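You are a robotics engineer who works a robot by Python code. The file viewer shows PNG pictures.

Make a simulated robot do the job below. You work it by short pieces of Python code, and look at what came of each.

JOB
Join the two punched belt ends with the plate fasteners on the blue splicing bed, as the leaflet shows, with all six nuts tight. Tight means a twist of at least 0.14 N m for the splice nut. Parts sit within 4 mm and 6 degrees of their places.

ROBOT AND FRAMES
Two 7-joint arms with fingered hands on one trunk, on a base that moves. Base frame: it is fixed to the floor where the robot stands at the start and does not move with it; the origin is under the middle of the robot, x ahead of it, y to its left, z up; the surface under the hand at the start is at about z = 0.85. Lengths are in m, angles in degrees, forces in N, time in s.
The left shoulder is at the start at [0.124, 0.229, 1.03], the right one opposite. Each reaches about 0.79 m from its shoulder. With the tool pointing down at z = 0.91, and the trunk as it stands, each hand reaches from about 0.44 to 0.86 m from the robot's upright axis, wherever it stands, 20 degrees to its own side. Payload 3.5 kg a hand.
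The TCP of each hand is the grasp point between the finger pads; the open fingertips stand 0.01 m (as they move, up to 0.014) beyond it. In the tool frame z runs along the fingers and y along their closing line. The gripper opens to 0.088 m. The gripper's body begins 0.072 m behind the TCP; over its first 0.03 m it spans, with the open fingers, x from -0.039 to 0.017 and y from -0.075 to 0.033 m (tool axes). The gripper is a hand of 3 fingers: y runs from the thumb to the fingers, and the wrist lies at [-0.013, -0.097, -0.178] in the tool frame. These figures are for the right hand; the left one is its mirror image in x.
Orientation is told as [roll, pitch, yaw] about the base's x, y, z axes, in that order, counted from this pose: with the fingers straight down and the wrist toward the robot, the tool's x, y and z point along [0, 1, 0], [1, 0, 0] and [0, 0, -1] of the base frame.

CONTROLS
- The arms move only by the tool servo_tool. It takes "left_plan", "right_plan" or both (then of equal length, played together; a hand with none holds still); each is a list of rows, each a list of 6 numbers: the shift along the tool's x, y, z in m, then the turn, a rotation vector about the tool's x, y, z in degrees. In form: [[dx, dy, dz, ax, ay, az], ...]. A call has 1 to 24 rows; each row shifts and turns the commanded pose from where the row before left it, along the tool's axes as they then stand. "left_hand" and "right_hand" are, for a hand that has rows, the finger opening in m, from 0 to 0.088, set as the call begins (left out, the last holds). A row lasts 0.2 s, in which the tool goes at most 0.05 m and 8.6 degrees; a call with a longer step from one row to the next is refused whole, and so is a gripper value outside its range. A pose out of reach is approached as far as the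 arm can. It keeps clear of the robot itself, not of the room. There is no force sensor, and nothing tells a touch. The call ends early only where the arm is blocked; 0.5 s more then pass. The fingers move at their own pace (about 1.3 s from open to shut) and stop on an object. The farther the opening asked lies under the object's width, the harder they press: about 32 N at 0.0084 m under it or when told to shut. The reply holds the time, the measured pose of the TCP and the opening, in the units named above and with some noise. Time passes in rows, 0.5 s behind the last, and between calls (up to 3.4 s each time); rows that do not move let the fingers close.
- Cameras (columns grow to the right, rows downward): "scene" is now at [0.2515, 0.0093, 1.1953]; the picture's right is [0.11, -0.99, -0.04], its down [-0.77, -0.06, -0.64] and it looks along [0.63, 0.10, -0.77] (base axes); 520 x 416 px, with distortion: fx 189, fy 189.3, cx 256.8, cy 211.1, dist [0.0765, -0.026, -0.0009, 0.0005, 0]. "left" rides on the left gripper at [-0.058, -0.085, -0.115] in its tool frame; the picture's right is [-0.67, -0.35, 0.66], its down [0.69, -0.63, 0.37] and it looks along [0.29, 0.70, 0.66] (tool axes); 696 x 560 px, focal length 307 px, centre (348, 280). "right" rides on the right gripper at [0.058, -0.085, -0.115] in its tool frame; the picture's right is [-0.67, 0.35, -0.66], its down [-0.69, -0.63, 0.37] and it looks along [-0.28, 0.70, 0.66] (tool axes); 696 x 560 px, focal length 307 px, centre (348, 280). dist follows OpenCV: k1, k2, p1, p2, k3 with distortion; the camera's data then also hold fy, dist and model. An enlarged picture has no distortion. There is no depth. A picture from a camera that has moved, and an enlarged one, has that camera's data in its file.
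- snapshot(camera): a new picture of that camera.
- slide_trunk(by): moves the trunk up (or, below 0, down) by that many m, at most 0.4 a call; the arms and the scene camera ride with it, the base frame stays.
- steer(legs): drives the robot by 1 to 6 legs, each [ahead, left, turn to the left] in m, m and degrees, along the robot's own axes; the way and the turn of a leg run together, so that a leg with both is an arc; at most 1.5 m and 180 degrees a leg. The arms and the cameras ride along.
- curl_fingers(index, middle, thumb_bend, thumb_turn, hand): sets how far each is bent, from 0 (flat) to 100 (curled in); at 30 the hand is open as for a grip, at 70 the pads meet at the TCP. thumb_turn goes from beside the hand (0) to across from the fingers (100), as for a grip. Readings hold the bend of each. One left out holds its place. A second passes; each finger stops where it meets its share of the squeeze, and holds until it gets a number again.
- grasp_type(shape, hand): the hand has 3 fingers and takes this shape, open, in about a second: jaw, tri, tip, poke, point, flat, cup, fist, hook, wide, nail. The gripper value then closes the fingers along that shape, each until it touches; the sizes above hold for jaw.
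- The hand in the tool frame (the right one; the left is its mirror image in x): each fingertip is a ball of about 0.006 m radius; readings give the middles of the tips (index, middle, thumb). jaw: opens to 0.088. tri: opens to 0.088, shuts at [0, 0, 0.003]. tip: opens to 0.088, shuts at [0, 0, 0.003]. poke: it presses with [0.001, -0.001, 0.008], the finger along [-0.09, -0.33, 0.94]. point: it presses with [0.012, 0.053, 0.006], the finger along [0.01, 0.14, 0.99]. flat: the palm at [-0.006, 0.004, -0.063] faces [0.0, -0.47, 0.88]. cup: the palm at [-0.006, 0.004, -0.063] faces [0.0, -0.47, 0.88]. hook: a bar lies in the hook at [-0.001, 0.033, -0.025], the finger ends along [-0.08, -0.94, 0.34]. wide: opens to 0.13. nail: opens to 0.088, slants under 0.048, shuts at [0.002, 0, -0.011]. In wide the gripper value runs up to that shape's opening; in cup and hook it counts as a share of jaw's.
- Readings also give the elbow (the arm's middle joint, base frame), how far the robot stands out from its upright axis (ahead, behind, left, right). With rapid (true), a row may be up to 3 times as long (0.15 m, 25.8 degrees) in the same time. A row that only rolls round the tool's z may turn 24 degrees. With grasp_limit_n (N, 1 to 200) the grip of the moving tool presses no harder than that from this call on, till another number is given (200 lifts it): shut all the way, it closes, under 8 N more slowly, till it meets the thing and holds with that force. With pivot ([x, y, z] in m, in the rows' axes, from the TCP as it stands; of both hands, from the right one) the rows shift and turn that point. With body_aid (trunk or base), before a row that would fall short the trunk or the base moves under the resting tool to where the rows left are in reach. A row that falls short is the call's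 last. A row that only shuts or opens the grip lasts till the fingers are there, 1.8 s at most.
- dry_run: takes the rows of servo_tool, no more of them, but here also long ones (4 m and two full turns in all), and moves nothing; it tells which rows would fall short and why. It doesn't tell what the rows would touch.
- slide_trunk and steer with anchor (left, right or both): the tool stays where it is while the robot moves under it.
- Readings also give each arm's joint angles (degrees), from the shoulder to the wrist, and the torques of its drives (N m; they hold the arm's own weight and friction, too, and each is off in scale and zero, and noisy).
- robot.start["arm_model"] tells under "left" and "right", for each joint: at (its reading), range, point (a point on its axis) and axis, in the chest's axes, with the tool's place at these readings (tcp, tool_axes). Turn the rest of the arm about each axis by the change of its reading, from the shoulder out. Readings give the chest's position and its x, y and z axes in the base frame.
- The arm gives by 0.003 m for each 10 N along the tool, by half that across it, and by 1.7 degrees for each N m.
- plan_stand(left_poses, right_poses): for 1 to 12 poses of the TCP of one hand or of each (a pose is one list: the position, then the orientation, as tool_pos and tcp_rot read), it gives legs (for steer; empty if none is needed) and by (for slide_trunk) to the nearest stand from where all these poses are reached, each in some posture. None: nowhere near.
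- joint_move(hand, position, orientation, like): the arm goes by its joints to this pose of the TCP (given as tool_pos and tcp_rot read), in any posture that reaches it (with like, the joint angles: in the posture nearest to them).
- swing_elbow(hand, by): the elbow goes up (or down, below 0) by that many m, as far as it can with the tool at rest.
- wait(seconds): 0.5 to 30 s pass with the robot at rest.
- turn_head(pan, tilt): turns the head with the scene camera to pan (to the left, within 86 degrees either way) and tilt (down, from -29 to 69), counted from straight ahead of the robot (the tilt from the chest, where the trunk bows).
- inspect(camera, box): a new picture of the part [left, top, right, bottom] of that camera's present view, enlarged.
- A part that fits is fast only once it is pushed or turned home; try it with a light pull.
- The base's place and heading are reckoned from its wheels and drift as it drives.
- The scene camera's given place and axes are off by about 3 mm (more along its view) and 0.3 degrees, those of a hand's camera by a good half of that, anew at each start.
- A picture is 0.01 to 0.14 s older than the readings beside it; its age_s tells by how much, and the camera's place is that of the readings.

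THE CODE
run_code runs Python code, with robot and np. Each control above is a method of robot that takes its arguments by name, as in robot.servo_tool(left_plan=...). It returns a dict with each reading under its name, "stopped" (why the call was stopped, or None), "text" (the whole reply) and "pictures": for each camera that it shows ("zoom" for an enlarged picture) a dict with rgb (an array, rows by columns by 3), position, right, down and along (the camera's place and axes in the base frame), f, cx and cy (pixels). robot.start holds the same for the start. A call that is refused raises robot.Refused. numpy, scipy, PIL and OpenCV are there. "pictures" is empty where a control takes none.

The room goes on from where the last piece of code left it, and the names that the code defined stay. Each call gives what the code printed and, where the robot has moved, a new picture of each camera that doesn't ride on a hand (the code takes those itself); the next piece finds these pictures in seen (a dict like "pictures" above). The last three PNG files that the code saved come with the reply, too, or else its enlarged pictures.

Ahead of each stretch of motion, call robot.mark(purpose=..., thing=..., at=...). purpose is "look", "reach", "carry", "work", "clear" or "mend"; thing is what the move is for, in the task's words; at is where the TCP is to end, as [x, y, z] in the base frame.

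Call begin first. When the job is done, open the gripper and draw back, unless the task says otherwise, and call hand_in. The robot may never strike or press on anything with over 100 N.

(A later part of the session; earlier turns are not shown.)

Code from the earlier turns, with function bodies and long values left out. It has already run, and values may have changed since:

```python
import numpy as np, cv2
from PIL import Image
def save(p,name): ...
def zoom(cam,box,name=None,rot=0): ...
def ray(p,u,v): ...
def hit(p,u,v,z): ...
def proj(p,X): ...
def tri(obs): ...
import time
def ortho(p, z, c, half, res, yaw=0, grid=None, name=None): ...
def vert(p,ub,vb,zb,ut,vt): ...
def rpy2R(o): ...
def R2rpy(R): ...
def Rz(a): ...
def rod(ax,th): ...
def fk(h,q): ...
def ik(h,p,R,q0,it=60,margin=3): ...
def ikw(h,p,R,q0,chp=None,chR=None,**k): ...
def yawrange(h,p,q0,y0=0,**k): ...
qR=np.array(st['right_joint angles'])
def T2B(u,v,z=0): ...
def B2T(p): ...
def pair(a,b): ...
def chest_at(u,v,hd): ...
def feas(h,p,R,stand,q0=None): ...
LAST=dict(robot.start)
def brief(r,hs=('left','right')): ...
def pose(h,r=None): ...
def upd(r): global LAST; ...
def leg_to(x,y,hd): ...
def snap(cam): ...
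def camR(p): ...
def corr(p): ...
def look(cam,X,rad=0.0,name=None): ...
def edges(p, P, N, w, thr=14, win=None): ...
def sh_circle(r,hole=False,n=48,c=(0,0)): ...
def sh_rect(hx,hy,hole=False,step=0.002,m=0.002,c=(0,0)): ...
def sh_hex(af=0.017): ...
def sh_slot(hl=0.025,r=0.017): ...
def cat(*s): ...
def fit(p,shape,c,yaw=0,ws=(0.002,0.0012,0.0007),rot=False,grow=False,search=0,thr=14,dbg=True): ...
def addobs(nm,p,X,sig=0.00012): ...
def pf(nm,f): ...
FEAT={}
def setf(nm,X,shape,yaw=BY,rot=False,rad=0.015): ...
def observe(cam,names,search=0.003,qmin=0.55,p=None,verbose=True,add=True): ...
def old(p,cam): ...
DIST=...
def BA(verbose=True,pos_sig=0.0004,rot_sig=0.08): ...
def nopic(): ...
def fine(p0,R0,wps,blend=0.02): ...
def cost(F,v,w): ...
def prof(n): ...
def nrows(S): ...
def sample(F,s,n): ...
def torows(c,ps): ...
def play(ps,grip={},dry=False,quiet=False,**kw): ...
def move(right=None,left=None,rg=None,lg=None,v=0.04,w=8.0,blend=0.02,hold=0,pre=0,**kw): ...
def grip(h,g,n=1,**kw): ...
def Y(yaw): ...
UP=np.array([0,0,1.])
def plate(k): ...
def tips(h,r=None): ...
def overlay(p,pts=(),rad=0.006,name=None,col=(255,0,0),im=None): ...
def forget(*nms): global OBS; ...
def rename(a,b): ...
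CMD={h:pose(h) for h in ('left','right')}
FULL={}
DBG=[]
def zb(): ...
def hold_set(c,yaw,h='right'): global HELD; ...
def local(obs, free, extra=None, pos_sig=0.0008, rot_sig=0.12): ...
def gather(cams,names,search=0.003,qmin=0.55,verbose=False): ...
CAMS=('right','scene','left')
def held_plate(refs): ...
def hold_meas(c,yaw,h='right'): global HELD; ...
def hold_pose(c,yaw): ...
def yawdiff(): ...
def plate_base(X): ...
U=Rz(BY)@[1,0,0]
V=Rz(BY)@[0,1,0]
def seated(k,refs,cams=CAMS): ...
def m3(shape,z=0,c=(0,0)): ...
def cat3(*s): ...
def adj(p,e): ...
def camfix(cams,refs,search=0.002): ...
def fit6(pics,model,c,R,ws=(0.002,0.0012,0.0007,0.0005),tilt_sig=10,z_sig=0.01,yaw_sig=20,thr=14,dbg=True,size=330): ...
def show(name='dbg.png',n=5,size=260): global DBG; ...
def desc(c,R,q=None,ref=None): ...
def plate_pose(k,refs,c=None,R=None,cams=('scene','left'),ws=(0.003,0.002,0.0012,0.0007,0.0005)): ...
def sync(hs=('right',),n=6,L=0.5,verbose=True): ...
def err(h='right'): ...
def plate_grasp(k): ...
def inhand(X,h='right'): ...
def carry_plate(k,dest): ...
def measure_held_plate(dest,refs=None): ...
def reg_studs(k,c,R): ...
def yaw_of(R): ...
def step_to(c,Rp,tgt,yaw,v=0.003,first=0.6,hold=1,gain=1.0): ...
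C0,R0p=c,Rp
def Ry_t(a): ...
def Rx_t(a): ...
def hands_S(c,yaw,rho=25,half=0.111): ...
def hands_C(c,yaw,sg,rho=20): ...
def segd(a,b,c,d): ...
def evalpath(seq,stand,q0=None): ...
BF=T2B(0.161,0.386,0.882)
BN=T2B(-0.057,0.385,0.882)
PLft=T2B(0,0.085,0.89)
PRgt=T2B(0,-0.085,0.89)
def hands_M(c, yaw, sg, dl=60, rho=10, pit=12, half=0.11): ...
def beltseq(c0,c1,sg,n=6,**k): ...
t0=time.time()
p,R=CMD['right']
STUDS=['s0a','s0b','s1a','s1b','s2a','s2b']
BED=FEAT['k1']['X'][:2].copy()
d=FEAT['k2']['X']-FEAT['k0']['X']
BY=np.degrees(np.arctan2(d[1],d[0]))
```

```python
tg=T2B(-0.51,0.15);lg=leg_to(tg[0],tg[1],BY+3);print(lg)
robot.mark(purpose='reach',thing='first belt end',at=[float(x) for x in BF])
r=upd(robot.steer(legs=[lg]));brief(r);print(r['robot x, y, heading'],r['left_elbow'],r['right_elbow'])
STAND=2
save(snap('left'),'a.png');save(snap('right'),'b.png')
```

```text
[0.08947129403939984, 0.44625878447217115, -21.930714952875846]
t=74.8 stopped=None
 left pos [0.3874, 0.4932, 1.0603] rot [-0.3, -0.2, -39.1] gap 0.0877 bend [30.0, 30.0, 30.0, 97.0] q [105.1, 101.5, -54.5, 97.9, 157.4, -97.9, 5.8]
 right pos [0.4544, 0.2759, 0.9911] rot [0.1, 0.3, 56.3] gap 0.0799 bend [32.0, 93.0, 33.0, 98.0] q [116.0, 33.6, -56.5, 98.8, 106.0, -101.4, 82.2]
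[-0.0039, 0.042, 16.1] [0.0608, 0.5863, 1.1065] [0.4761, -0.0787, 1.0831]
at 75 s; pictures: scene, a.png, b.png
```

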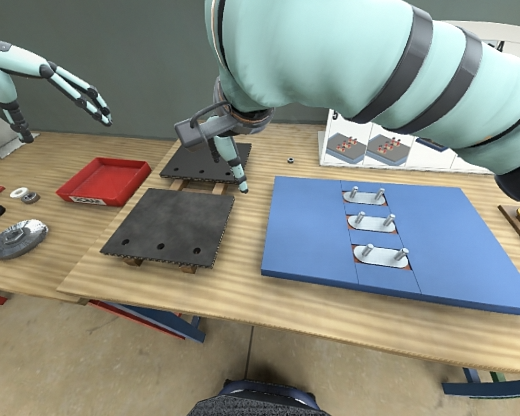

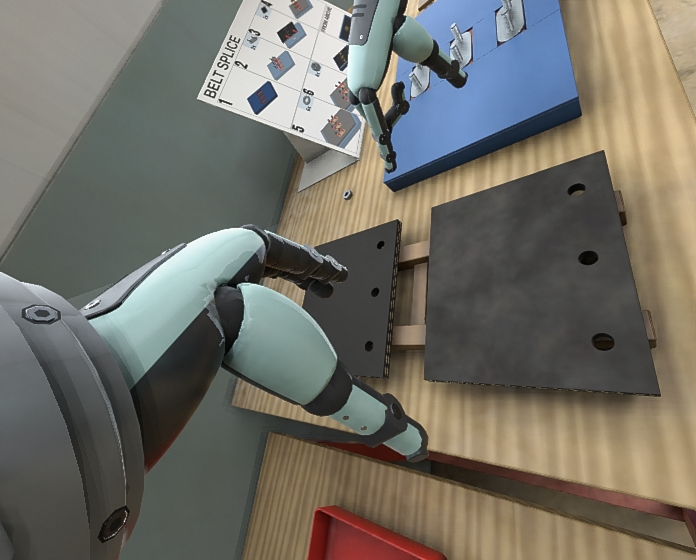

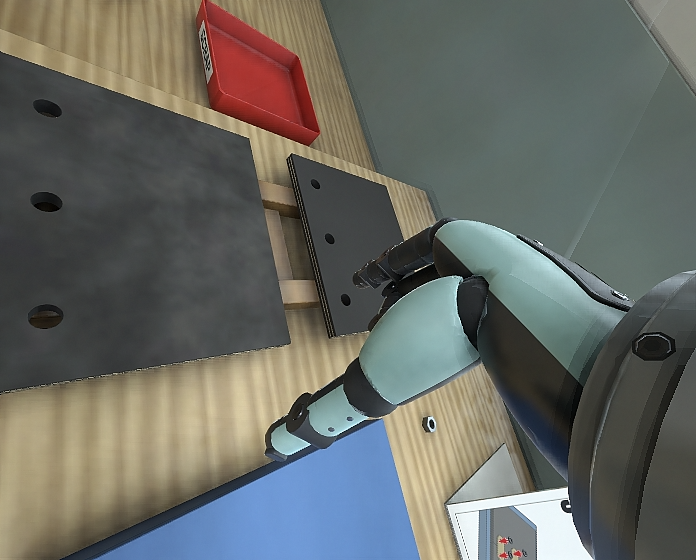

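```python
o,_=gather(('scene','left'),STUDS,0.01,0.7,True);show(n=6,size=160)
for n,p_,x in o:addobs(n,p_,x)
HOLE=sh_circle(0.0063,True,40)
for b,(u,v) in (('F',(0.1035,0.3875)),('N',(-0.1155,0.387))):
    for i in range(3): setf('b%s%d'%(b,i),T2B(u,v+0.07*(i-1),0.889),HOLE)
for cam in CAMS:
    for n in ['bF0','bF1','bF2','bN0','bN1','bN2']:
        F=FEAT[n];p=look(cam,F['X'],0.025)
        if p is None: continue
        f=fit(p,F['shape'],F['X'],0,search=0.01,ws=(0.001,0.0007),grow=True,thr=6);pf((cam,n),f)
show('a.png',n=6,size=160)
```

```text
('scene', 's0a') [0.4527 0.0225 0.9074] yaw 12.80 g 0.00 q 1.00 rms 0.07
('scene', 's0b') [ 0.4639 -0.0262  0.9074] yaw 12.80 g 0.00 q 1.00 rms 0.05
('scene', 's1a') [0.5211 0.0385 0.9074] yaw 12.80 g 0.00 q 1.00 rms 0.06
('scene', 's1b') [ 0.5325 -0.0101  0.9074] yaw 12.80 g 0.00 q 1.00 rms 0.07
('scene', 's2a') [0.5886 0.0553 0.9075] yaw 12.80 g 0.00 q 0.98 rms 0.09
('scene', 's2b') [0.5998 0.0067 0.9075] yaw 12.80 g 0.00 q 1.00 rms 0.08
('left', 's0a') [0.4512 0.0211 0.9074] yaw 12.80 g 0.00 q 0.83 rms 0.07
('left', 's1a') [0.5196 0.0373 0.9074] yaw 12.80 g 0.00 q 0.83 rms 0.07
('left', 's1b') [ 0.5311 -0.0114  0.9074] yaw 12.80 g 0.00 q 1.00 rms 0.08
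('left', 's2a') [0.587  0.0543 0.9075] yaw 12.80 g 0.00 q 1.00 rms 0.08
('left', 's2b') [0.6062 0.0087 0.9075] yaw 12.80 g 0.00 q 0.19 rms 0.13
('right', 'bF0') [0.5561 0.3488 0.889 ] yaw 0.00 g -0.28 q 0.95 rms 0.08
('right', 'bF1') [0.5401 0.4159 0.889 ] yaw 0.00 g -0.28 q 0.88 rms 0.06
('right', 'bF2') [0.5242 0.4832 0.889 ] yaw 0.00 g -0.30 q 0.90 rms 0.07
('right', 'bN0') [0.3449 0.2987 0.889 ] yaw 0.00 g -0.36 q 1.00 rms 0.07
('right', 'bN1') [0.3289 0.3661 0.889 ] yaw 0.00 g -0.29 q 1.00 rms 0.08
('right', 'bN2') [0.3129 0.4335 0.889 ] yaw 0.00 g -0.34 q 0.90 rms 0.09
('scene', 'bF0') [0.5565 0.3491 0.889 ] yaw 0.00 g -0.30 q 1.00 rms 0.08
('scene', 'bF1') [0.5407 0.4167 0.889 ] yaw 0.00 g -0.27 q 0.97 rms 0.10
('scene', 'bF2') [0.5246 0.4842 0.889 ] yaw 0.00 g -0.28 q 1.00 rms 0.11
('scene', 'bN0') [0.3442 0.2989 0.889 ] yaw 0.00 g -0.34 q 1.00 rms 0.06
('scene', 'bN1') [0.3282 0.3665 0.889 ] yaw 0.00 g -0.35 q 1.00 rms 0.06
('scene', 'bN2') [0.3123 0.4342 0.889 ] yaw 0.00 g -0.33 q 0.97 rms 0.08
('left', 'bF0') [0.5549 0.3514 0.889 ] yaw 0.00 g -0.31 q 0.95 rms 0.06
('left', 'bF1') [0.539  0.4189 0.889 ] yaw 0.00 g -0.31 q 1.00 rms 0.05
('left', 'bF2') [0.5231 0.4863 0.889 ] yaw 0.00 g -0.32 q 1.00 rms 0.05
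('left', 'bN0') [0.343  0.3013 0.889 ] yaw 0.00 g -0.40 q 1.00 rms 0.07
('left', 'bN1') [0.3271 0.3689 0.889 ] yaw 0.00 g -0.36 q 1.00 rms 0.06
('left', 'bN2') [0.3112 0.4365 0.889 ] yaw 0.00 g -0.30 q 1.00 rms 0.06
at 81 s; pictures: dbg.png, a.png
```

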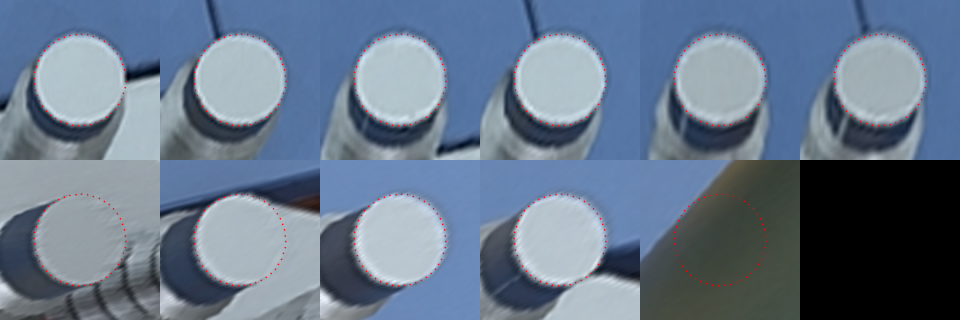

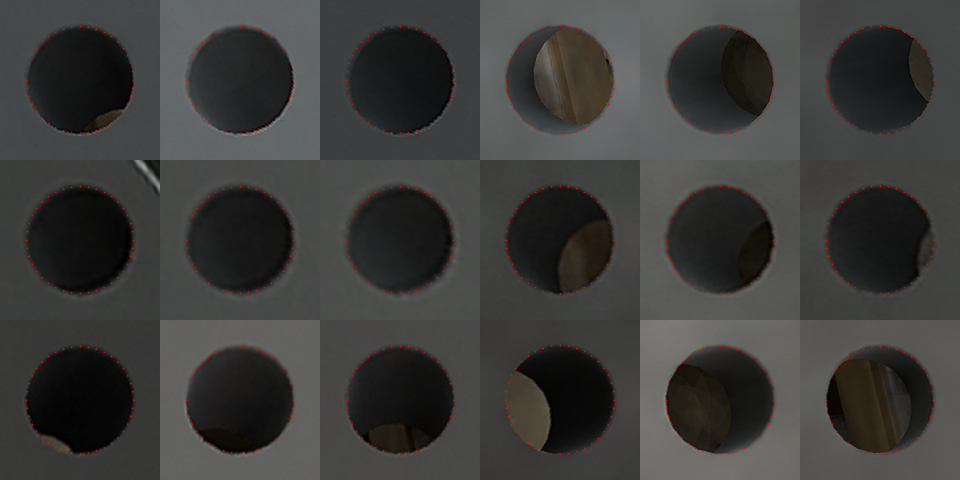

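```python
HOLE=sh_circle(0.00665,True,40);BH=['bF0','bF1','bF2','bN0','bN1','bN2']
for cam in CAMS:
    for n in BH:
        F=FEAT[n];F['shape']=HOLE;X=F['X']*[1,1,0]+[0,0,0.887];p=look(cam,X,0.025)
        f=fit(p,HOLE,X,0,search=0.008,ws=(0.001,0.0007),thr=6,dbg=False)
        if f and f['q']>0.7:addobs(n,p,f['c'])
for b in 'FN':DIST+= [('b%s0'%b,'b%s1'%b,0.07,1e-4),('b%s1'%b,'b%s2'%b,0.07,1e-4)]
BA(STUDS+BH,pos_sig=0.0006,rot_sig=0.1)
def reframe():
    global BED,BY,U,V
    BED=FEAT['k1']['X'][:2].copy();d=FEAT['k2']['X']-FEAT['k0']['X'];BY=np.degrees(np.arctan2(d[1],d[0]));U=Rz(BY)@[1,0,0];V=Rz(BY)@[0,1,0];print(BED,BY,zb())
reframe()
def belt0(b):
    c,y,_=pair(FEAT['b%s2'%b]['X'],FEAT['b%s0'%b]['X']);return c,y-90
ims=[]
for b,cam in (('N','left'),('N','right'),('F','right')):
    c,y=belt0(b);print(b,c,y)
    X=c+Rz(y)@[0.06,0,0];p=look(cam,X,0.15);ims.append(ortho(p,c[2],X,(0.1,0.12),0.0005,y,0.02))
Image.fromarray(np.hstack(ims)).save('a.png')
c,y=belt0('F');X=c+Rz(y)@[-0.025,0.105,-0.005];pe=look('right',X,0.01,'b.png');print(proj(pe,X+0.005*UP),proj(pe,X-0.005*UP))
```

```text
BA n=190 rms 0.064 max 0.21 [] reading noise 0.29 0.029
scene [-0.5  -2.16  0.55] [-0.1  -0.03 -0.03] +- [0.5  0.71 0.84]
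left [ 1.43 -1.55 -2.86] [-0.09 -0.07 -0.16] +- [0.7  0.58 0.78]
right [-1.   -0.68  1.37] [-0.22 -0.06 -0.03] +- [0.68 0.54 0.76]
{0: array([1.56, 2.36, 0.39]), 1: array([ 2.99, -0.  ,  0.55])}
s0a [0.4521 0.022  0.9075] [0.65 0.6  0.97] 12.8
s0b [ 0.4633 -0.0267  0.9074] [0.69 0.6  0.97] 12.8
s1a [0.5204 0.038  0.9075] [0.65 0.6  0.97] 12.8
s1b [ 0.5319 -0.0106  0.9075] [0.68 0.61 0.97] 12.8
s2a [0.5879 0.0549 0.9075] [0.66 0.62 0.98] 12.8
s2b [0.5993 0.0062 0.9075] [0.68 0.63 0.98] 12.8
bF0 [0.5583 0.3503 0.8863] [0.58 0.56 1.01] 12.8
bF1 [0.5422 0.4184 0.8863] [0.59 0.56 1.02] 12.8
bF2 [0.5262 0.4865 0.8863] [0.62 0.56 1.02] 12.8
bN0 [0.3444 0.2998 0.8864] [0.55 0.53 1.  ] 12.8
bN1 [0.3283 0.3679 0.8864] [0.56 0.54 1.  ] 12.8
bN2 [0.3122 0.436  0.8864] [0.58 0.55 1.  ] 12.8
[0.5255 0.0138] 13.319822630984692 0.8795726923895593
N [0.3283 0.3679 0.8864] 13.286751652936815
N [0.3283 0.3679 0.8864] 13.286751652936815
F [0.5422 0.4184 0.8863] 13.287753278844804
[365.8023 267.5783] [338.0662 301.1413]
at 87 s; pictures: a.png, b.png
```

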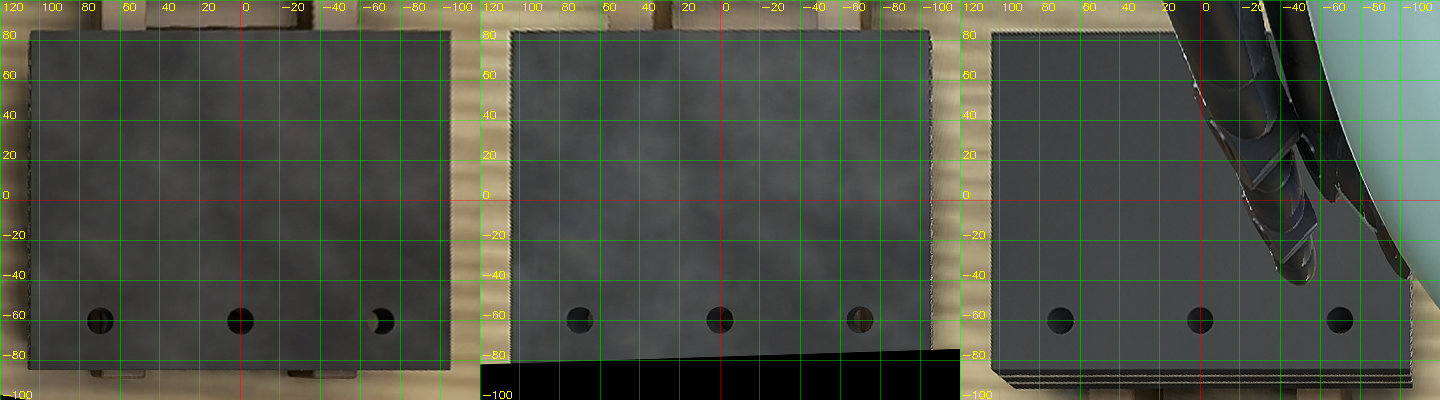

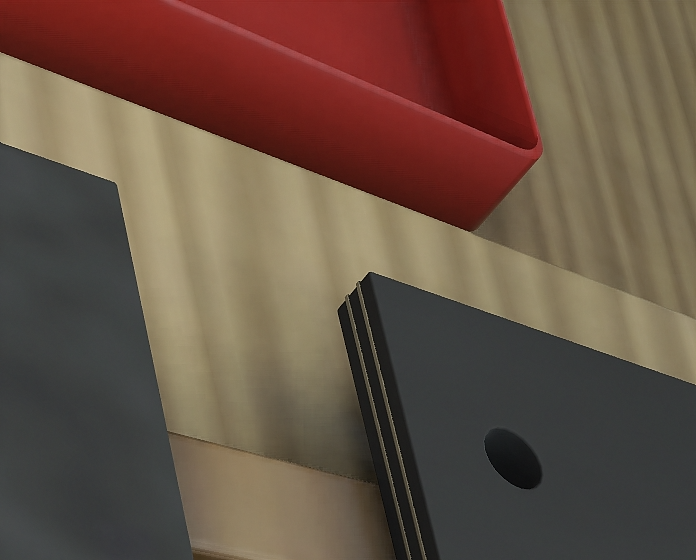

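```python
CMD={h:pose(h) for h in CMD};sync(('right','left'),6);print(LAST['right_fingertips'])
TH=0.0115
def hands_M(c,yaw,sg,gapS=0,gapT=0,dl=72,rho=10,pit=16,thumb=(0,-0.040,0.002),side=(0,-0.0008,0.003)):
    # c: belt centre on its top face
    a=Rz(yaw)@[0,1,0];hs,ht=('right','left') if sg>0 else ('left','right');out={};c=np.array(c)-0.0055*UP
    R=Y(yaw)@Ry_t(sg*rho);out[hs]=(c-sg*(0.110+gapS)*a-R@side,R)
    R=Y(yaw-sg*dl)@Rx_t(-pit);out[ht]=(c+sg*(0.110+gapT)*a-R@thumb,R)
    return out
def bcentre(b):
    c,y=belt0(b);return c+Rz(y)@[0.060,0,0],y
cF,yF=bcentre('F');cN,yN=bcentre('N')
def target(side):
    s='a' if side>0 else 'b';P=np.array([FEAT['s%d%s'%(k,s)]['X'] for k in range(3)]);d=P[2]-P[0];y=np.degrees(np.arctan2(d[1],d[0]))+90*side
    c=P.mean(0)+Rz(y)@[0.060,0,0];c[2]=zb()+TH;return c,y
cL,yL=target(1);print(cL,yL,target(-1))
def carry_seq(c0,y0,c1,y1,n,lift=0.045,end=0.033,bow=0.03):
    out=[]
    for t in np.linspace(0,1,n+1)[1:]:
        s=t*t*(3-2*t);s=0.6*s+0.4*t
        c=c0+(c1-c0)*s-U*bow*np.sin(np.pi*s);c[2]=(c0[2]+lift)*(1-s**3)+(c1[2]+end)*s**3;out.append((c,y0+(y1-y0)*s))
    return out
pre=hands_M(cF,yF,1,0.008,0.008)
seq=[{h:(pre[h][0]+0.04*UP,pre[h][1]) for h in pre},pre,hands_M(cF+0.045*UP,yF,1)]+[hands_M(c,y,1) for c,y in carry_seq(cF,yF,cL,yL,14)]+[hands_M(cL,yL,1)]
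play({h:[H[h] for H in seq] for h in ('left','right')},dry=True)
def chest(): return np.array(LAST['chest position']),np.array(LAST['chest axes']).T
def simarm(seq,hs=('left','right')):
    chp,chR=chest();q={h:np.array(LAST[h+'_joint angles']) for h in hs}
    for i,H in enumerate(seq):
        o=''
        for h in hs:
            q[h],e=ikw(h,*H[h],q[h],chp,chR,it=40,margin=4);_,_,P,_=fk(h,q[h]);el=chp+chR@P[3]
            o+=' %s e%d elbow uv %s z %.2f q %s'%(h[0],e*1e3,B2T(el).round(2),el[2],q[h].round().astype(int))
        if i%3==1 or i==len(seq)-1:print(i,o)
simarm(seq)
```

```text
sync right true-my [ 0.19 -0.52 -0.3 ] [ 0.07 -0.09  0.08] reading-true [-0.19  0.52  0.3 ] [-0.07  0.09 -0.08] rms 0.57
sync left true-my [-0.35 -1.56  0.64] [ 0.12 -0.08  0.02] reading-true [ 0.35  1.56 -0.64] [-0.12  0.08 -0.02] rms 0.39
[[-0.0005, 0.0463, 0.0028], [-0.0071, -0.0036, -0.0393], [-0.0006, -0.0497, 0.0007]]
[0.506  0.0966 0.8911] 103.61122112876463 (array([ 0.5456, -0.0687,  0.8911]), np.float64(-76.39654228568958))
DRY 18 every row is in reach
left fingertips at the last pose, as now bent (base frame): [[0.475, 0.111, 0.91], [0.468, 0.123, 0.909], [0.391, 0.065, 0.883]]
right fingertips at the last pose, as now bent (base frame): [[0.601, 0.169, 0.886], [0.628, 0.124, 0.926], [0.625, 0.075, 0.888]]
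1  l e0 elbow uv [-0.12  0.53] z 0.98 q [  89   44   -4   31  124 -121  -33] r e0 elbow uv [-0.07 -0.02] z 1.02 q [109  21 -65  61  82 -89  98]
4  l e0 elbow uv [-0.15  0.56] z 0.93 q [  76   48   -2   66  124 -114   -8] r e0 elbow uv [-0.06 -0.05] z 1.04 q [110  26 -61  67  87 -91  89]
7  l e0 elbow uv [-0.2  0.6] z 0.89 q [ 61  53  -4 111 103 -97  31] r e0 elbow uv [-0.07 -0.12] z 1.02 q [102  38 -54  79  96 -86  64]
10  l e0 elbow uv [-0.15  0.58] z 0.95 q [  79   55  -33  137   88 -116  100] r e0 elbow uv [-0.07 -0.16] z 1.00 q [ 96  43 -45  77 114 -89  30]
13  l e0 elbow uv [-0.14  0.42] z 1.19 q [ 141   40  -92  131  103 -111  160] r e0 elbow uv [-0.07 -0.16] z 0.99 q [  94   42  -39   68  131 -104    7]
16  l e0 elbow uv [-0.2  0.3] z 1.24 q [ 159   20 -102  113  120 -102  168] r e0 elbow uv [-0.07 -0.15] z 0.99 q [  94   40  -36   63  141 -118   -1]
17  l e0 elbow uv [-0.21  0.27] z 1.24 q [ 163   14 -109  114  116  -91  168] r e0 elbow uv [-0.08 -0.15] z 0.96 q [  90   39  -35   65  137 -115   -3]
at 89 s; pictures: scene
```

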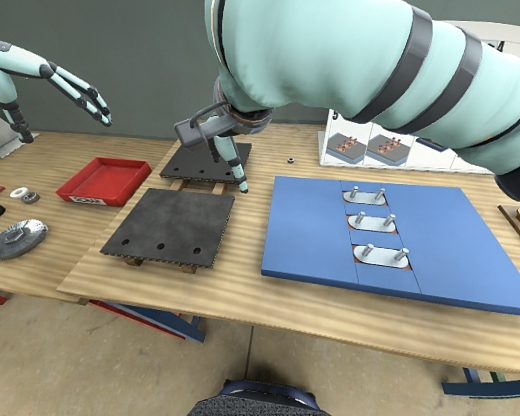

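```python
qn={h:np.array(LAST[h+'_joint angles']) for h in CMD}
x,y_,hd=LAST['robot x, y, heading'];cur=(*B2T([x,y_]),hd-BY);print(cur)
for dl in (72,90,105):
  for pit in (8,16):
    k=dict(dl=dl,pit=pit)
    print(dl,pit,'pick',evalpath([hands_M(cF,yF,1,**k)],cur,qn),'end',[ (s,evalpath([hands_M(cL,yL,1,**k)],s,qn)) for s in (cur,(-0.56,0.05,15),(-0.58,0.05,25))])
```

```text
(np.float64(-0.508649837223506), np.float64(0.14942144509973038), np.float64(2.780177369015309))
72 8 pick (0, np.float64(0.31), 27, np.float64(0.99)) end [((np.float64(-0.508649837223506), np.float64(0.14942144509973038), np.float64(2.780177369015309)), (0, np.float64(0.2), 7, np.float64(0.97))), ((-0.56, 0.05, 15), (0, np.float64(0.23), 22, np.float64(0.97))), ((-0.58, 0.05, 25), (0, np.float64(0.22), 29, np.float64(0.97)))]
72 16 pick (0, np.float64(0.32), 27, np.float64(0.98)) end [((np.float64(-0.508649837223506), np.float64(0.14942144509973038), np.float64(2.780177369015309)), (0, np.float64(0.18), 4, np.float64(0.97))), ((-0.56, 0.05, 15), (0, np.float64(0.22), 14, np.float64(0.97))), ((-0.58, 0.05, 25), (0, np.float64(0.2), 28, np.float64(0.97)))]
90 8 pick (13, np.float64(0.3), 16, np.float64(1.02)) end [((np.float64(-0.508649837223506), np.float64(0.14942144509973038), np.float64(2.780177369015309)), (0, np.float64(0.22), 18, np.float64(0.97))), ((-0.56, 0.05, 15), (0, np.float64(0.25), 31, np.float64(0.97))), ((-0.58, 0.05, 25), (0, np.float64(0.24), 29, np.float64(0.97)))]
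90 16 pick (19, np.float64(0.32), 16, np.float64(1.01)) end [((np.float64(-0.508649837223506), np.float64(0.14942144509973038), np.float64(2.780177369015309)), (0, np.float64(0.21), 9, np.float64(0.97))), ((-0.56, 0.05, 15), (0, np.float64(0.25), 26, np.float64(0.97))), ((-0.58, 0.05, 25), (0, np.float64(0.24), 29, np.float64(0.97)))]
105 8 pick (28, 9, 4, np.float64(1.02)) end [((np.float64(-0.508649837223506), np.float64(0.14942144509973038), np.float64(2.780177369015309)), (0, np.float64(0.24), 23, np.float64(0.97))), ((-0.56, 0.05, 15), (0, np.float64(0.26), 29, np.float64(0.97))), ((-0.58, 0.05, 25), (0, np.float64(0.26), 29, np.float64(0.97)))]
105 16 pick (38, 9, 4, np.float64(1.02)) end [((np.float64(-0.508649837223506), np.float64(0.14942144509973038), np.float64(2.780177369015309)), (0, np.float64(0.24), 19, np.float64(0.97))), ((-0.56, 0.05, 15), (0, np.float64(0.27), 24, np.float64(0.97))), ((-0.58, 0.05, 25), (0, np.float64(0.26), 29, np.float64(0.97)))]
at 89 s; pictures: none, as the robot has not moved
```

```python
def hands_M(c,yaw,sg,gapS=0,gapT=0,dl=72,rho=10,pit=12,thumb=(0,-0.041,0.002),side=(-0.0005,-0.0015,0.002),dl0=72):
    a=Rz(yaw)@[0,1,0];b=Rz(yaw)@[1,0,0];hs,ht=('right','left') if sg>0 else ('left','right');out={};c=np.array(c)-0.0055*UP
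    R=Y(yaw)@Ry_t(sg*rho);out[hs]=(c-sg*(0.110+gapS)*a-R@side,R)
    R=Y(yaw-sg*dl)@Rx_t(-pit);out[ht]=(c+sg*(0.110+gapT)*a+b*0.005*np.radians(dl-dl0)-R@thumb,R)
    return out
pre=hands_M(cF,yF,1,0.007,0.007)
seq=[{h:(pre[h][0]+0.04*UP,pre[h][1]) for h in pre},pre,hands_M(cF+0.045*UP,yF,1)]+[hands_M(c,y,1,dl=72+28*(y-yF)/(yL-yF)) for c,y in carry_seq(cF,yF,cL,yL,14)]+[hands_M(cL,yL,1,dl=100)]
r=play({h:[H[h] for H in seq] for h in ('left','right')},dry=True);simarm(seq)
assert 'every row is in reach' in r['text']
robot.mark(purpose='reach',thing='first belt end',at=pre['right'][0].tolist())
move(right=[(pre['right'][0]+0.05*UP-0.003*V,pre['right'][1]),pre['right']],left=[(pre['left'][0]+0.05*UP+0.003*V,pre['left'][1]),pre['left']],lg=0.070,v=0.035,w=7,blend=0.03,hold=2,grasp_limit_n=200)
for h in CMD:print(h,LAST[h+'_fingertips'],LAST[h+'_joint torques'],LAST[h+'_elbow'])
p=look('right',pose('right')[0],0.06);overlay(p,tips('right'),name='a.png')
p=look('left',pose('left')[0],0.06);overlay(p,tips('left'),name='b.png')
p=look('scene',cF,0.15);overlay(p,np.vstack([tips('left'),tips('right')]),name='c.png');
```

```text
DRY 18 every row is in reach
left fingertips at the last pose, as now bent (base frame): [[0.486, 0.073, 0.904], [0.487, 0.087, 0.903], [0.389, 0.072, 0.884]]
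right fingertips at the last pose, as now bent (base frame): [[0.601, 0.169, 0.885], [0.627, 0.124, 0.925], [0.624, 0.075, 0.887]]
1  l e0 elbow uv [-0.12  0.53] z 0.98 q [  90   45   -9   32  123 -120  -32] r e0 elbow uv [-0.07 -0.02] z 1.02 q [109  20 -65  61  81 -89  98]
4  l e0 elbow uv [-0.14  0.56] z 0.94 q [  79   49   -7   64  126 -116   -8] r e0 elbow uv [-0.06 -0.05] z 1.04 q [110  26 -61  67  87 -90  89]
7  l e0 elbow uv [-0.19  0.6 ] z 0.91 q [  65   54   -8  105  113 -100   23] r e0 elbow uv [-0.07 -0.12] z 1.02 q [102  38 -54  78  96 -86  63]
10  l e0 elbow uv [-0.16  0.58] z 0.94 q [  76   55  -28  132   94 -103   74] r e0 elbow uv [-0.07 -0.16] z 1.00 q [ 96  43 -45  77 114 -89  30]
13  l e0 elbow uv [-0.1   0.48] z 1.06 q [ 111   44  -64  132   92 -114  126] r e0 elbow uv [-0.07 -0.16] z 0.99 q [  94   42  -39   69  131 -104    7]
16  l e0 elbow uv [-0.11  0.38] z 1.14 q [ 131   31  -80  121   99 -111  146] r e0 elbow uv [-0.07 -0.15] z 0.99 q [  94   41  -36   63  141 -117   -1]
17  l e0 elbow uv [-0.1   0.38] z 1.13 q [ 129   29  -84  122   94 -110  149] r e0 elbow uv [-0.08 -0.15] z 0.96 q [  89   39  -35   65  137 -115   -3]
t=94.7 right pos [0.63   0.3183 0.8826] err [ 1.  -0.5 -0.3] rot [10.1, 0.1, 13.3] rerr [0.1 0.1 0. ] gap 0.0799 bend [32.0, 93.0, 33.0, 98.0]
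t=94.7 left pos [0.5935 0.5116 0.891 ] err [-0.9 -0.5 -0.3] rot [0.1, -11.7, -58.8] rerr [ 0.3  0.1 -0.1] gap 0.0709 bend [38.0, 38.0, 37.0, 98.0]
left [[-0.0051, 0.0409, 0.0037], [0.0091, 0.0415, 0.0034], [-0.0004, -0.0418, 0.003]] [14.32, 6.76, 3.39, 1.78, 0.56, 0.24, -0.01] [0.2734, 0.5161, 1.0005]
right [[-0.0005, 0.0463, 0.0028], [-0.0071, -0.0036, -0.0393], [-0.0006, -0.0497, 0.0007]] [19.1, 4.06, 6.44, 1.26, -0.33, 0.11, 0.02] [0.4646, -0.0245, 1.0241]
at 95 s; pictures: scene, a.png, b.png, c.png
```

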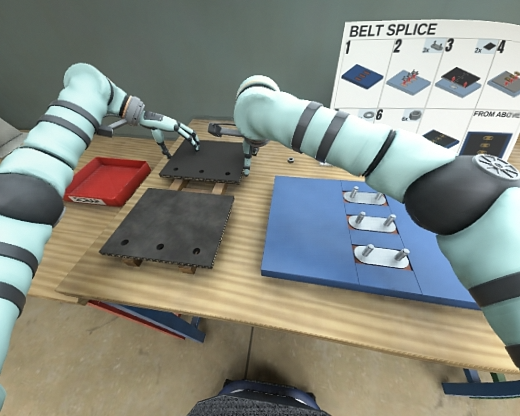

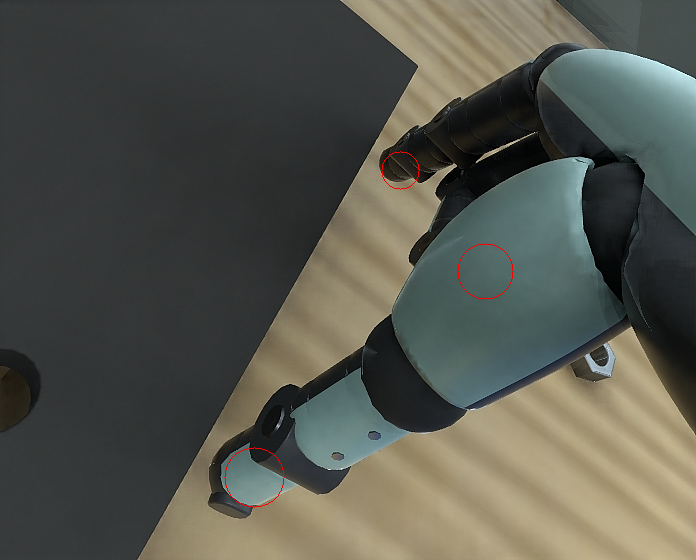

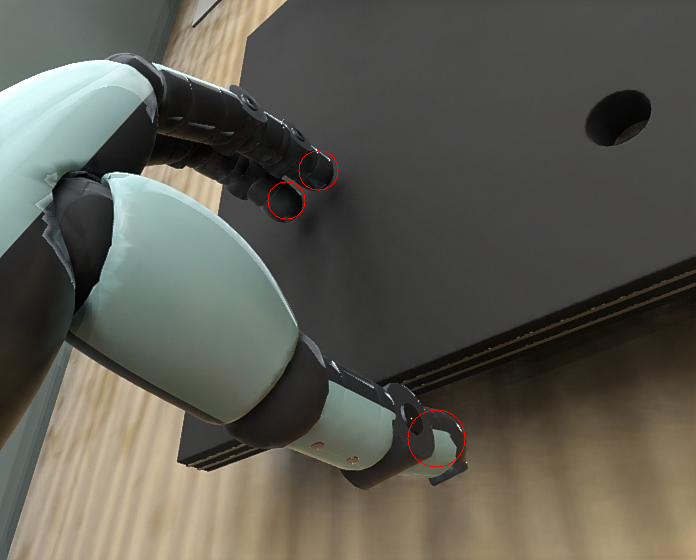

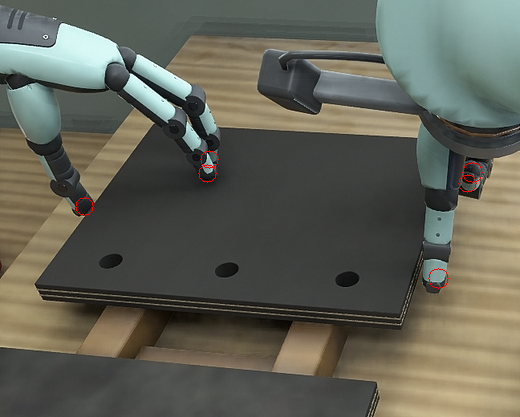

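```python
def wrench(h,t0,r=None):
    r=r or LAST;chp,chR=chest();pp,_,P,X=fk(h,r[h+'_joint angles']);J=np.cross(X,pp-P)@chR.T
    dt=np.array(r[h+'_joint torques'])-t0;w=1/np.array([1.0,1.0,.6,.6,.15,.15,.1])
    return np.linalg.lstsq(J*w[:,None],dt*w,rcond=None)[0]
T0={h:np.array(LAST[h+'_joint torques']) for h in CMD}
def move2(Hs,**k): return move(right=[H['right'] for H in Hs],left=[H['left'] for H in Hs],**k)
robot.mark(purpose='reach',thing='first belt end',at=hands_M(cF,yF,1)['right'][0].tolist())
move2([hands_M(cF,yF,1,-0.005,-0.004)],v=0.004,hold=2)
for h in CMD:print(h,LAST[h+'_fingertips'],LAST[h+'_joint torques'],'F uvz',Rz(-BY)@wrench(h,T0[h]),'err uvz',Rz(-BY)@err(h)*1e3)
MBELT=cat3(m3(sh_rect(0.0848,0.105,step=0.004)),*[m3(sh_circle(0.00665,True,32),0,(-0.060,0.07*i)) for i in (-1,0,1)])
def belt_pose(c,R,refs,cams=CAMS,ws=(0.004,0.002,0.0012,0.0007),ref=None):
    E,_=camfix(cams,refs);pics=[]
    for cam in cams:
        for X,rad in ((c+R@[-0.06,0.055,0],0.06),(c+R@[-0.06,-0.055,0],0.06),(c+R@[0.03,0,0],0.14)):
            p=look(cam,X,rad)
            if p is not None:pics.append(adj(p,E[cam]))
    c,R,q=fit6(pics,MBELT,c,R,ws=ws,thr=6,dbg=False);desc(c,R,q,ref)
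    for cam in cams:
        p=look(cam,c,0.14)
        if p is None: p=corr(FULL[cam])
        DBG.append(overlay(adj(p,E[cam]),MBELT[0]@R.T+c,0.0001))
    return c,R
def showw(name='dbg.png',h=400):
    Image.fromarray(np.hstack([cv2.resize(x,(int(x.shape[1]*h/x.shape[0]),h),interpolation=cv2.INTER_AREA) for x in DBG])).save(name);DBG.clear()
c,R=belt_pose(cF,Rz(yF),STUDS+['bN0','bN1','bN2'],ref=cF);showw()
p=look('right',pose('right')[0],0.06);overlay(p,tips('right'),name='a.png');
```

```text
t=97.2 right pos [0.6277 0.3282 0.8825] err [ 1.5 -2.3 -0.4] rot [10.0, 0.2, 13.3] rerr [-0.   0.2  0. ] gap 0.0768 bend [31.0, 93.0, 34.0, 99.0]
t=97.2 left pos [0.5958 0.5027 0.8908] err [-1.1  1.3 -0.5] rot [0.1, -11.7, -58.8] rerr [ 0.3  0.1 -0.1] gap 0.0694 bend [38.0, 38.0, 38.0, 99.0]
left [[-0.0051, 0.0409, 0.0037], [0.0091, 0.0415, 0.0034], [0.0009, -0.0445, 0.0023]] [14.71, 5.07, 3.72, 2.62, 1.18, 0.66, -0.01] F uvz [ 0.7442 -3.5437  0.3332] err uvz [-0.7668  1.4822 -0.5165]
right [[0.0002, 0.0484, 0.0018], [-0.0071, -0.0036, -0.0393], [-0.0016, -0.0486, 0.0012]] [20.22, 1.92, 7.62, 3.34, 0.11, 0.96, 0.14] F uvz [-1.7052  4.1109  1.7253] err uvz [ 0.9338 -2.5699 -0.3923]
refs [('s0a', 's'), ('s0b', 's'), ('s1a', 's'), ('s1b', 's'), ('s2a', 's'), ('bN0', 's'), ('bN1', 's'), ('bN2', 's')] [] {'s': [-0.5, -0.4, -0.1]}
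c [0.6004 0.435  0.8864] uvz mm [0.42 2.83 0.08] roll/pitch/yaw [-0.2   0.03  0.16] {'r0': 0.06, 'r1': 0.04, 's2': 0.36, 's3': 0.39, 's4': 0.72, 'l5': 0.59, 'l6': 0.4, 'l7': 0.65}
at 101 s; pictures: scene, dbg.png, a.png
```

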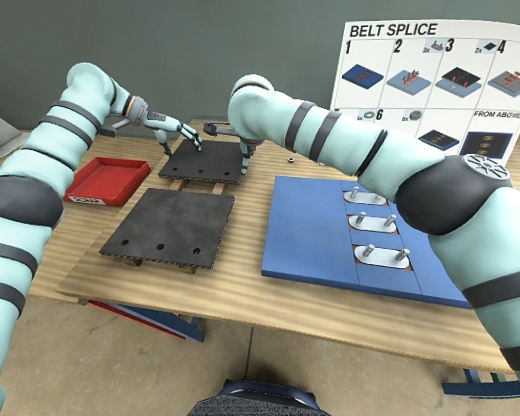

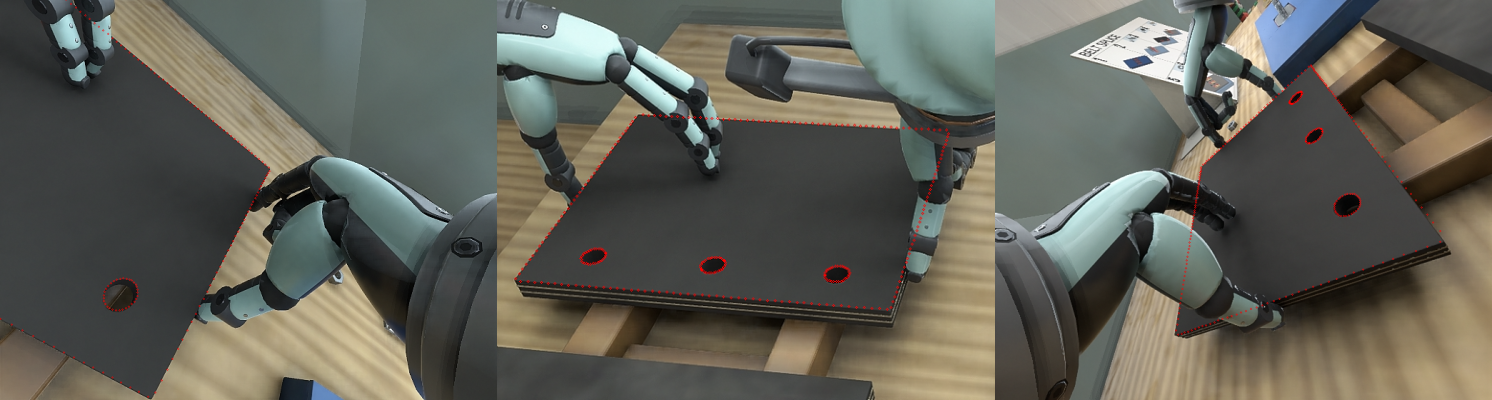

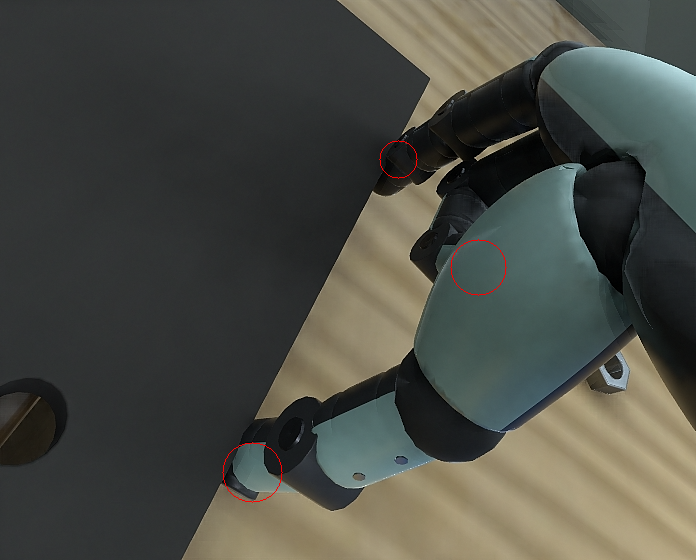

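```python
ims=[]
for i in range(2):
    r=upd(robot.wait(seconds=0.5))
    for h in CMD:print(h,LAST[h+'_fingertips'],'F uvz',Rz(-BY)@wrench(h,T0[h]),'err uvz',Rz(-BY)@err(h)*1e3)
    p=look('right',pose('right')[0],0.06);DBG.append(overlay(p,tips('right')));print(p['age_s'])
showw('a.png',450)
p=look('left',tips('right')[[0,2]].mean(0),0.06);overlay(p,tips('right'),name='b.png')
p=look('left',tips('left')[2],0.02);overlay(p,tips('left'),name='c.png');
```

```text
left [[-0.0051, 0.0409, 0.0037], [0.0091, 0.0415, 0.0034], [-0.001, -0.0421, 0.0028]] F uvz [ -0.856  -13.1947  -1.0422] err uvz [-0.9411  3.7843  0.5835]
right [[0.0018, 0.0402, 0.004], [-0.0071, -0.0036, -0.0393], [0.0002, -0.0473, 0.0003]] F uvz [-3.5847  5.5899  1.0882] err uvz [ 1.4128 -4.0192  0.7077]
0.035
left [[-0.0051, 0.0409, 0.0037], [0.0091, 0.0415, 0.0034], [-0.001, -0.0421, 0.0028]] F uvz [ -0.3188 -12.7625  -0.7561] err uvz [-0.9642  3.687   0.5835]
right [[0.0018, 0.0402, 0.004], [-0.0071, -0.0036, -0.0393], [0.0002, -0.0473, 0.0003]] F uvz [-3.5136  5.6235  0.9153] err uvz [ 1.4128 -4.0192  0.7077]
0.036
at 105 s; pictures: scene, a.png, b.png, c.png
```

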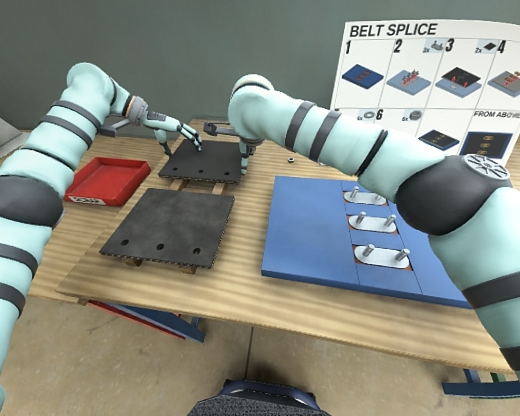

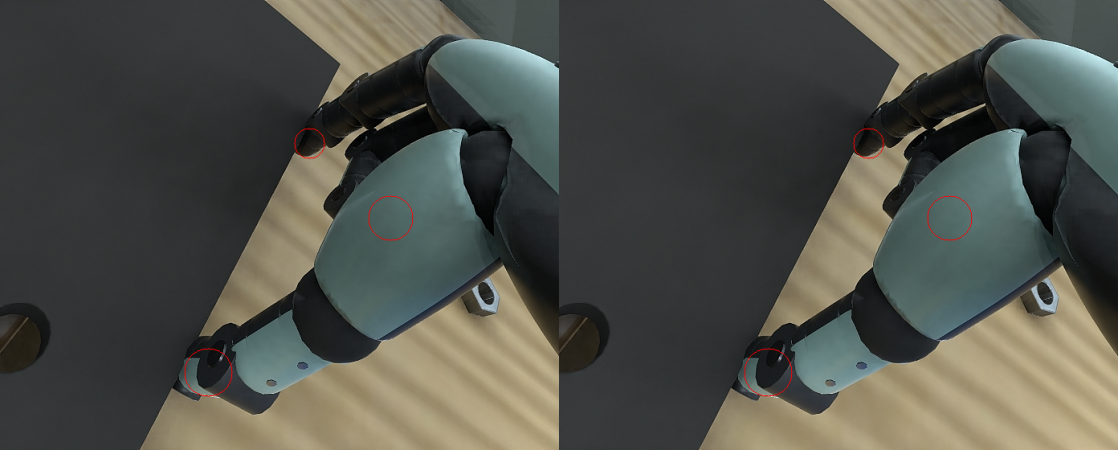

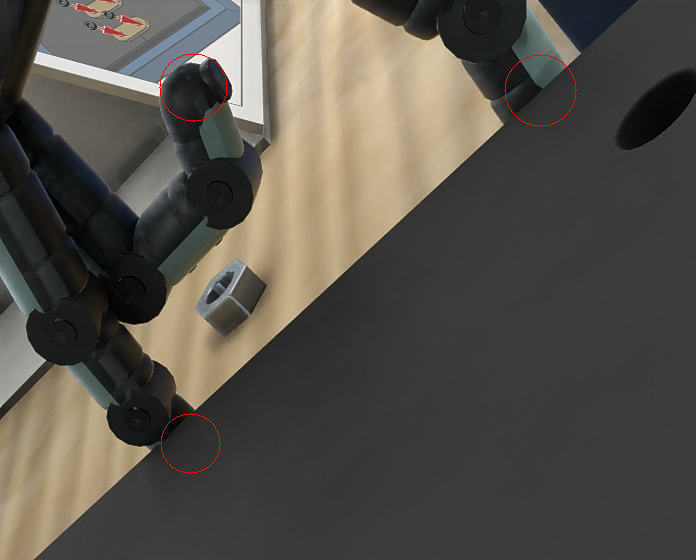

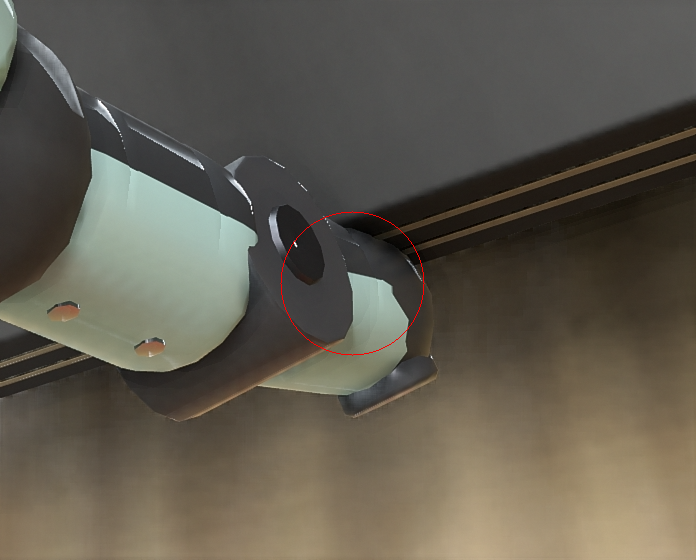

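```python
robot.mark(purpose='carry',thing='first belt end',at=hands_M(cL,yL,1,dl=100)['right'][0].tolist())
GS,GT=-0.005,-0.004
move2([hands_M(cF+0.012*UP,yF,1,GS,GT)],v=0.005,hold=2)
def status():
    for h in CMD:print(h,LAST[h+'_fingertips'],'F uvz',(Rz(-BY)@wrench(h,T0[h])).round(1),'err uvz',(Rz(-BY)@err(h)*1e3).round(1))
status()
c,R=belt_pose(c+0.011*UP,R,STUDS+['bN0','bN1','bN2'],ref=cF,ws=(0.006,0.003,0.0015,0.0007));showw()
```

```text
t=106.6 right pos [0.6282 0.3275 0.8939] err [ 2. -3. -1.] rot [9.8, 0.1, 13.2] rerr [-0.2  0.1 -0.1] gap 0.0689 bend [39.0, 93.0, 38.0, 100.0]
t=106.6 left pos [0.5943 0.5045 0.9006] err [-2.6  3.1 -2.7] rot [0.1, -11.7, -58.9] rerr [ 0.3  0.1 -0.2] gap 0.0684 bend [38.0, 38.0, 40.0, 98.0]
left [[-0.0051, 0.0409, 0.0037], [0.0091, 0.0415, 0.0034], [-0.0013, -0.0425, 0.0022]] F uvz [  0.7 -10.3   2.2] err uvz [-1.8  3.6 -2.7]
right [[-0.0001, 0.0398, 0.0048], [-0.0071, -0.0036, -0.0393], [-0.0006, -0.046, 0.0001]] F uvz [-4.3  6.1  4.3] err uvz [ 1.3 -3.4 -1. ]
refs [('s0a', 's'), ('s0b', 's'), ('s1a', 's'), ('s1b', 's'), ('s2a', 's'), ('bN0', 's'), ('bN1', 's'), ('bN2', 's')] [] {'s': [-0.4, -0.3, -0.0]}
c [0.6004 0.4352 0.8951] uvz mm [0.43 2.95 8.81] roll/pitch/yaw [-0.61 -0.14 -0.04] {'r0': 0.17, 'r1': 0.18, 's2': 0.54, 's3': 0.48, 's4': 0.71, 'l5': 0.55, 'l6': 0.38, 'l7': 0.62}
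at 110 s; pictures: scene, dbg.png
```

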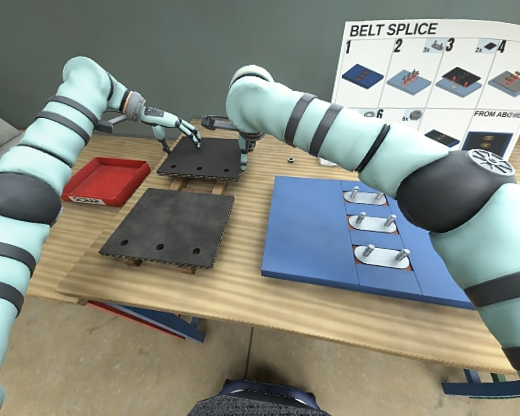

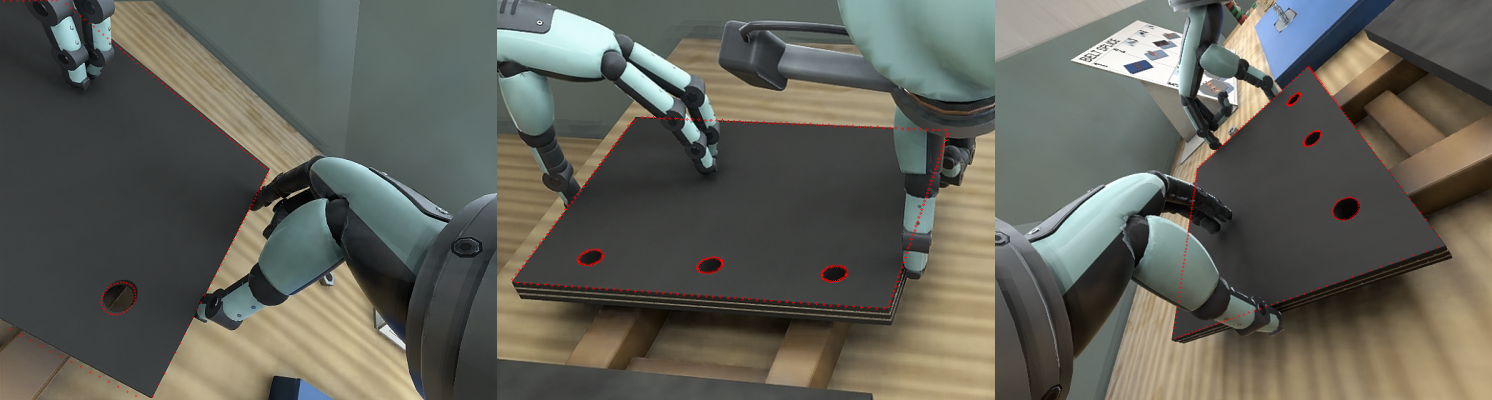

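```python
GS,GT=-0.0065,-0.0055
aim=cL-0.0029*(Rz(yL)@[0,1,0])
Hs=[hands_M(cF+z*UP,yF,1,GS,GT) for z in (0.018,0.030,0.042)]+[hands_M(c_,y_,1,GS,GT,dl=72+28*(y_-yF)/(yL-yF)) for c_,y_ in carry_seq(cF,yF,aim,yL,20,lift=0.05,end=0.039)]
Hs.append(Hs[-1])
ps={h:[H[h] for H in Hs] for h in CMD}
r=play(ps,dry=True);assert 'every row is in reach' in r['text']
play(ps);status();print(LAST['left_joint angles'],LAST['right_joint angles'])
save(snap('left'),'a.png');save(snap('right'),'b.png')
```

```text
DRY 24 every row is in reach
left fingertips at the last pose, as now bent (base frame): [[0.487, 0.075, 0.94], [0.486, 0.089, 0.94], [0.405, 0.075, 0.923]]
right fingertips at the last pose, as now bent (base frame): [[0.598, 0.161, 0.923], [0.624, 0.124, 0.964], [0.621, 0.079, 0.927]]
t=117.4 left pos [0.4427 0.0732 0.9338] err [-3.6 -4.4 -1.3] rot [0.2, -11.6, 3.6] rerr [0.2 0.4 0. ] gap 0.0700 bend [38.0, 38.0, 38.0, 98.0]
t=117.4 right pos [0.6141 0.1203 0.9265] err [ 5.2 -2.8 -0.1] rot [9.9, -0.1, 103.0] rerr [ 0.1 -0.1 -0.6] gap 0.0689 bend [38.0, 93.0, 38.0, 100.0]
left [[-0.0051, 0.0409, 0.0037], [0.0091, 0.0415, 0.0034], [-0.0012, -0.0421, 0.0023]] F uvz [19.  -2.9  2.8] err uvz [-4.5 -3.5 -1.3]
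right [[0.0011, 0.0406, 0.0038], [-0.0071, -0.0036, -0.0393], [-0.0006, -0.046, 0.0001]] F uvz [-18.2  -0.9   3. ] err uvz [ 4.4 -3.9 -0.1]
[127.6, 29.9, -75.5, 121.1, 101.2, -117.7, 146.4] [95.1, 43.0, -39.3, 65.7, 142.4, -114.4, -0.7]
at 118 s; pictures: scene, a.png, b.png
```

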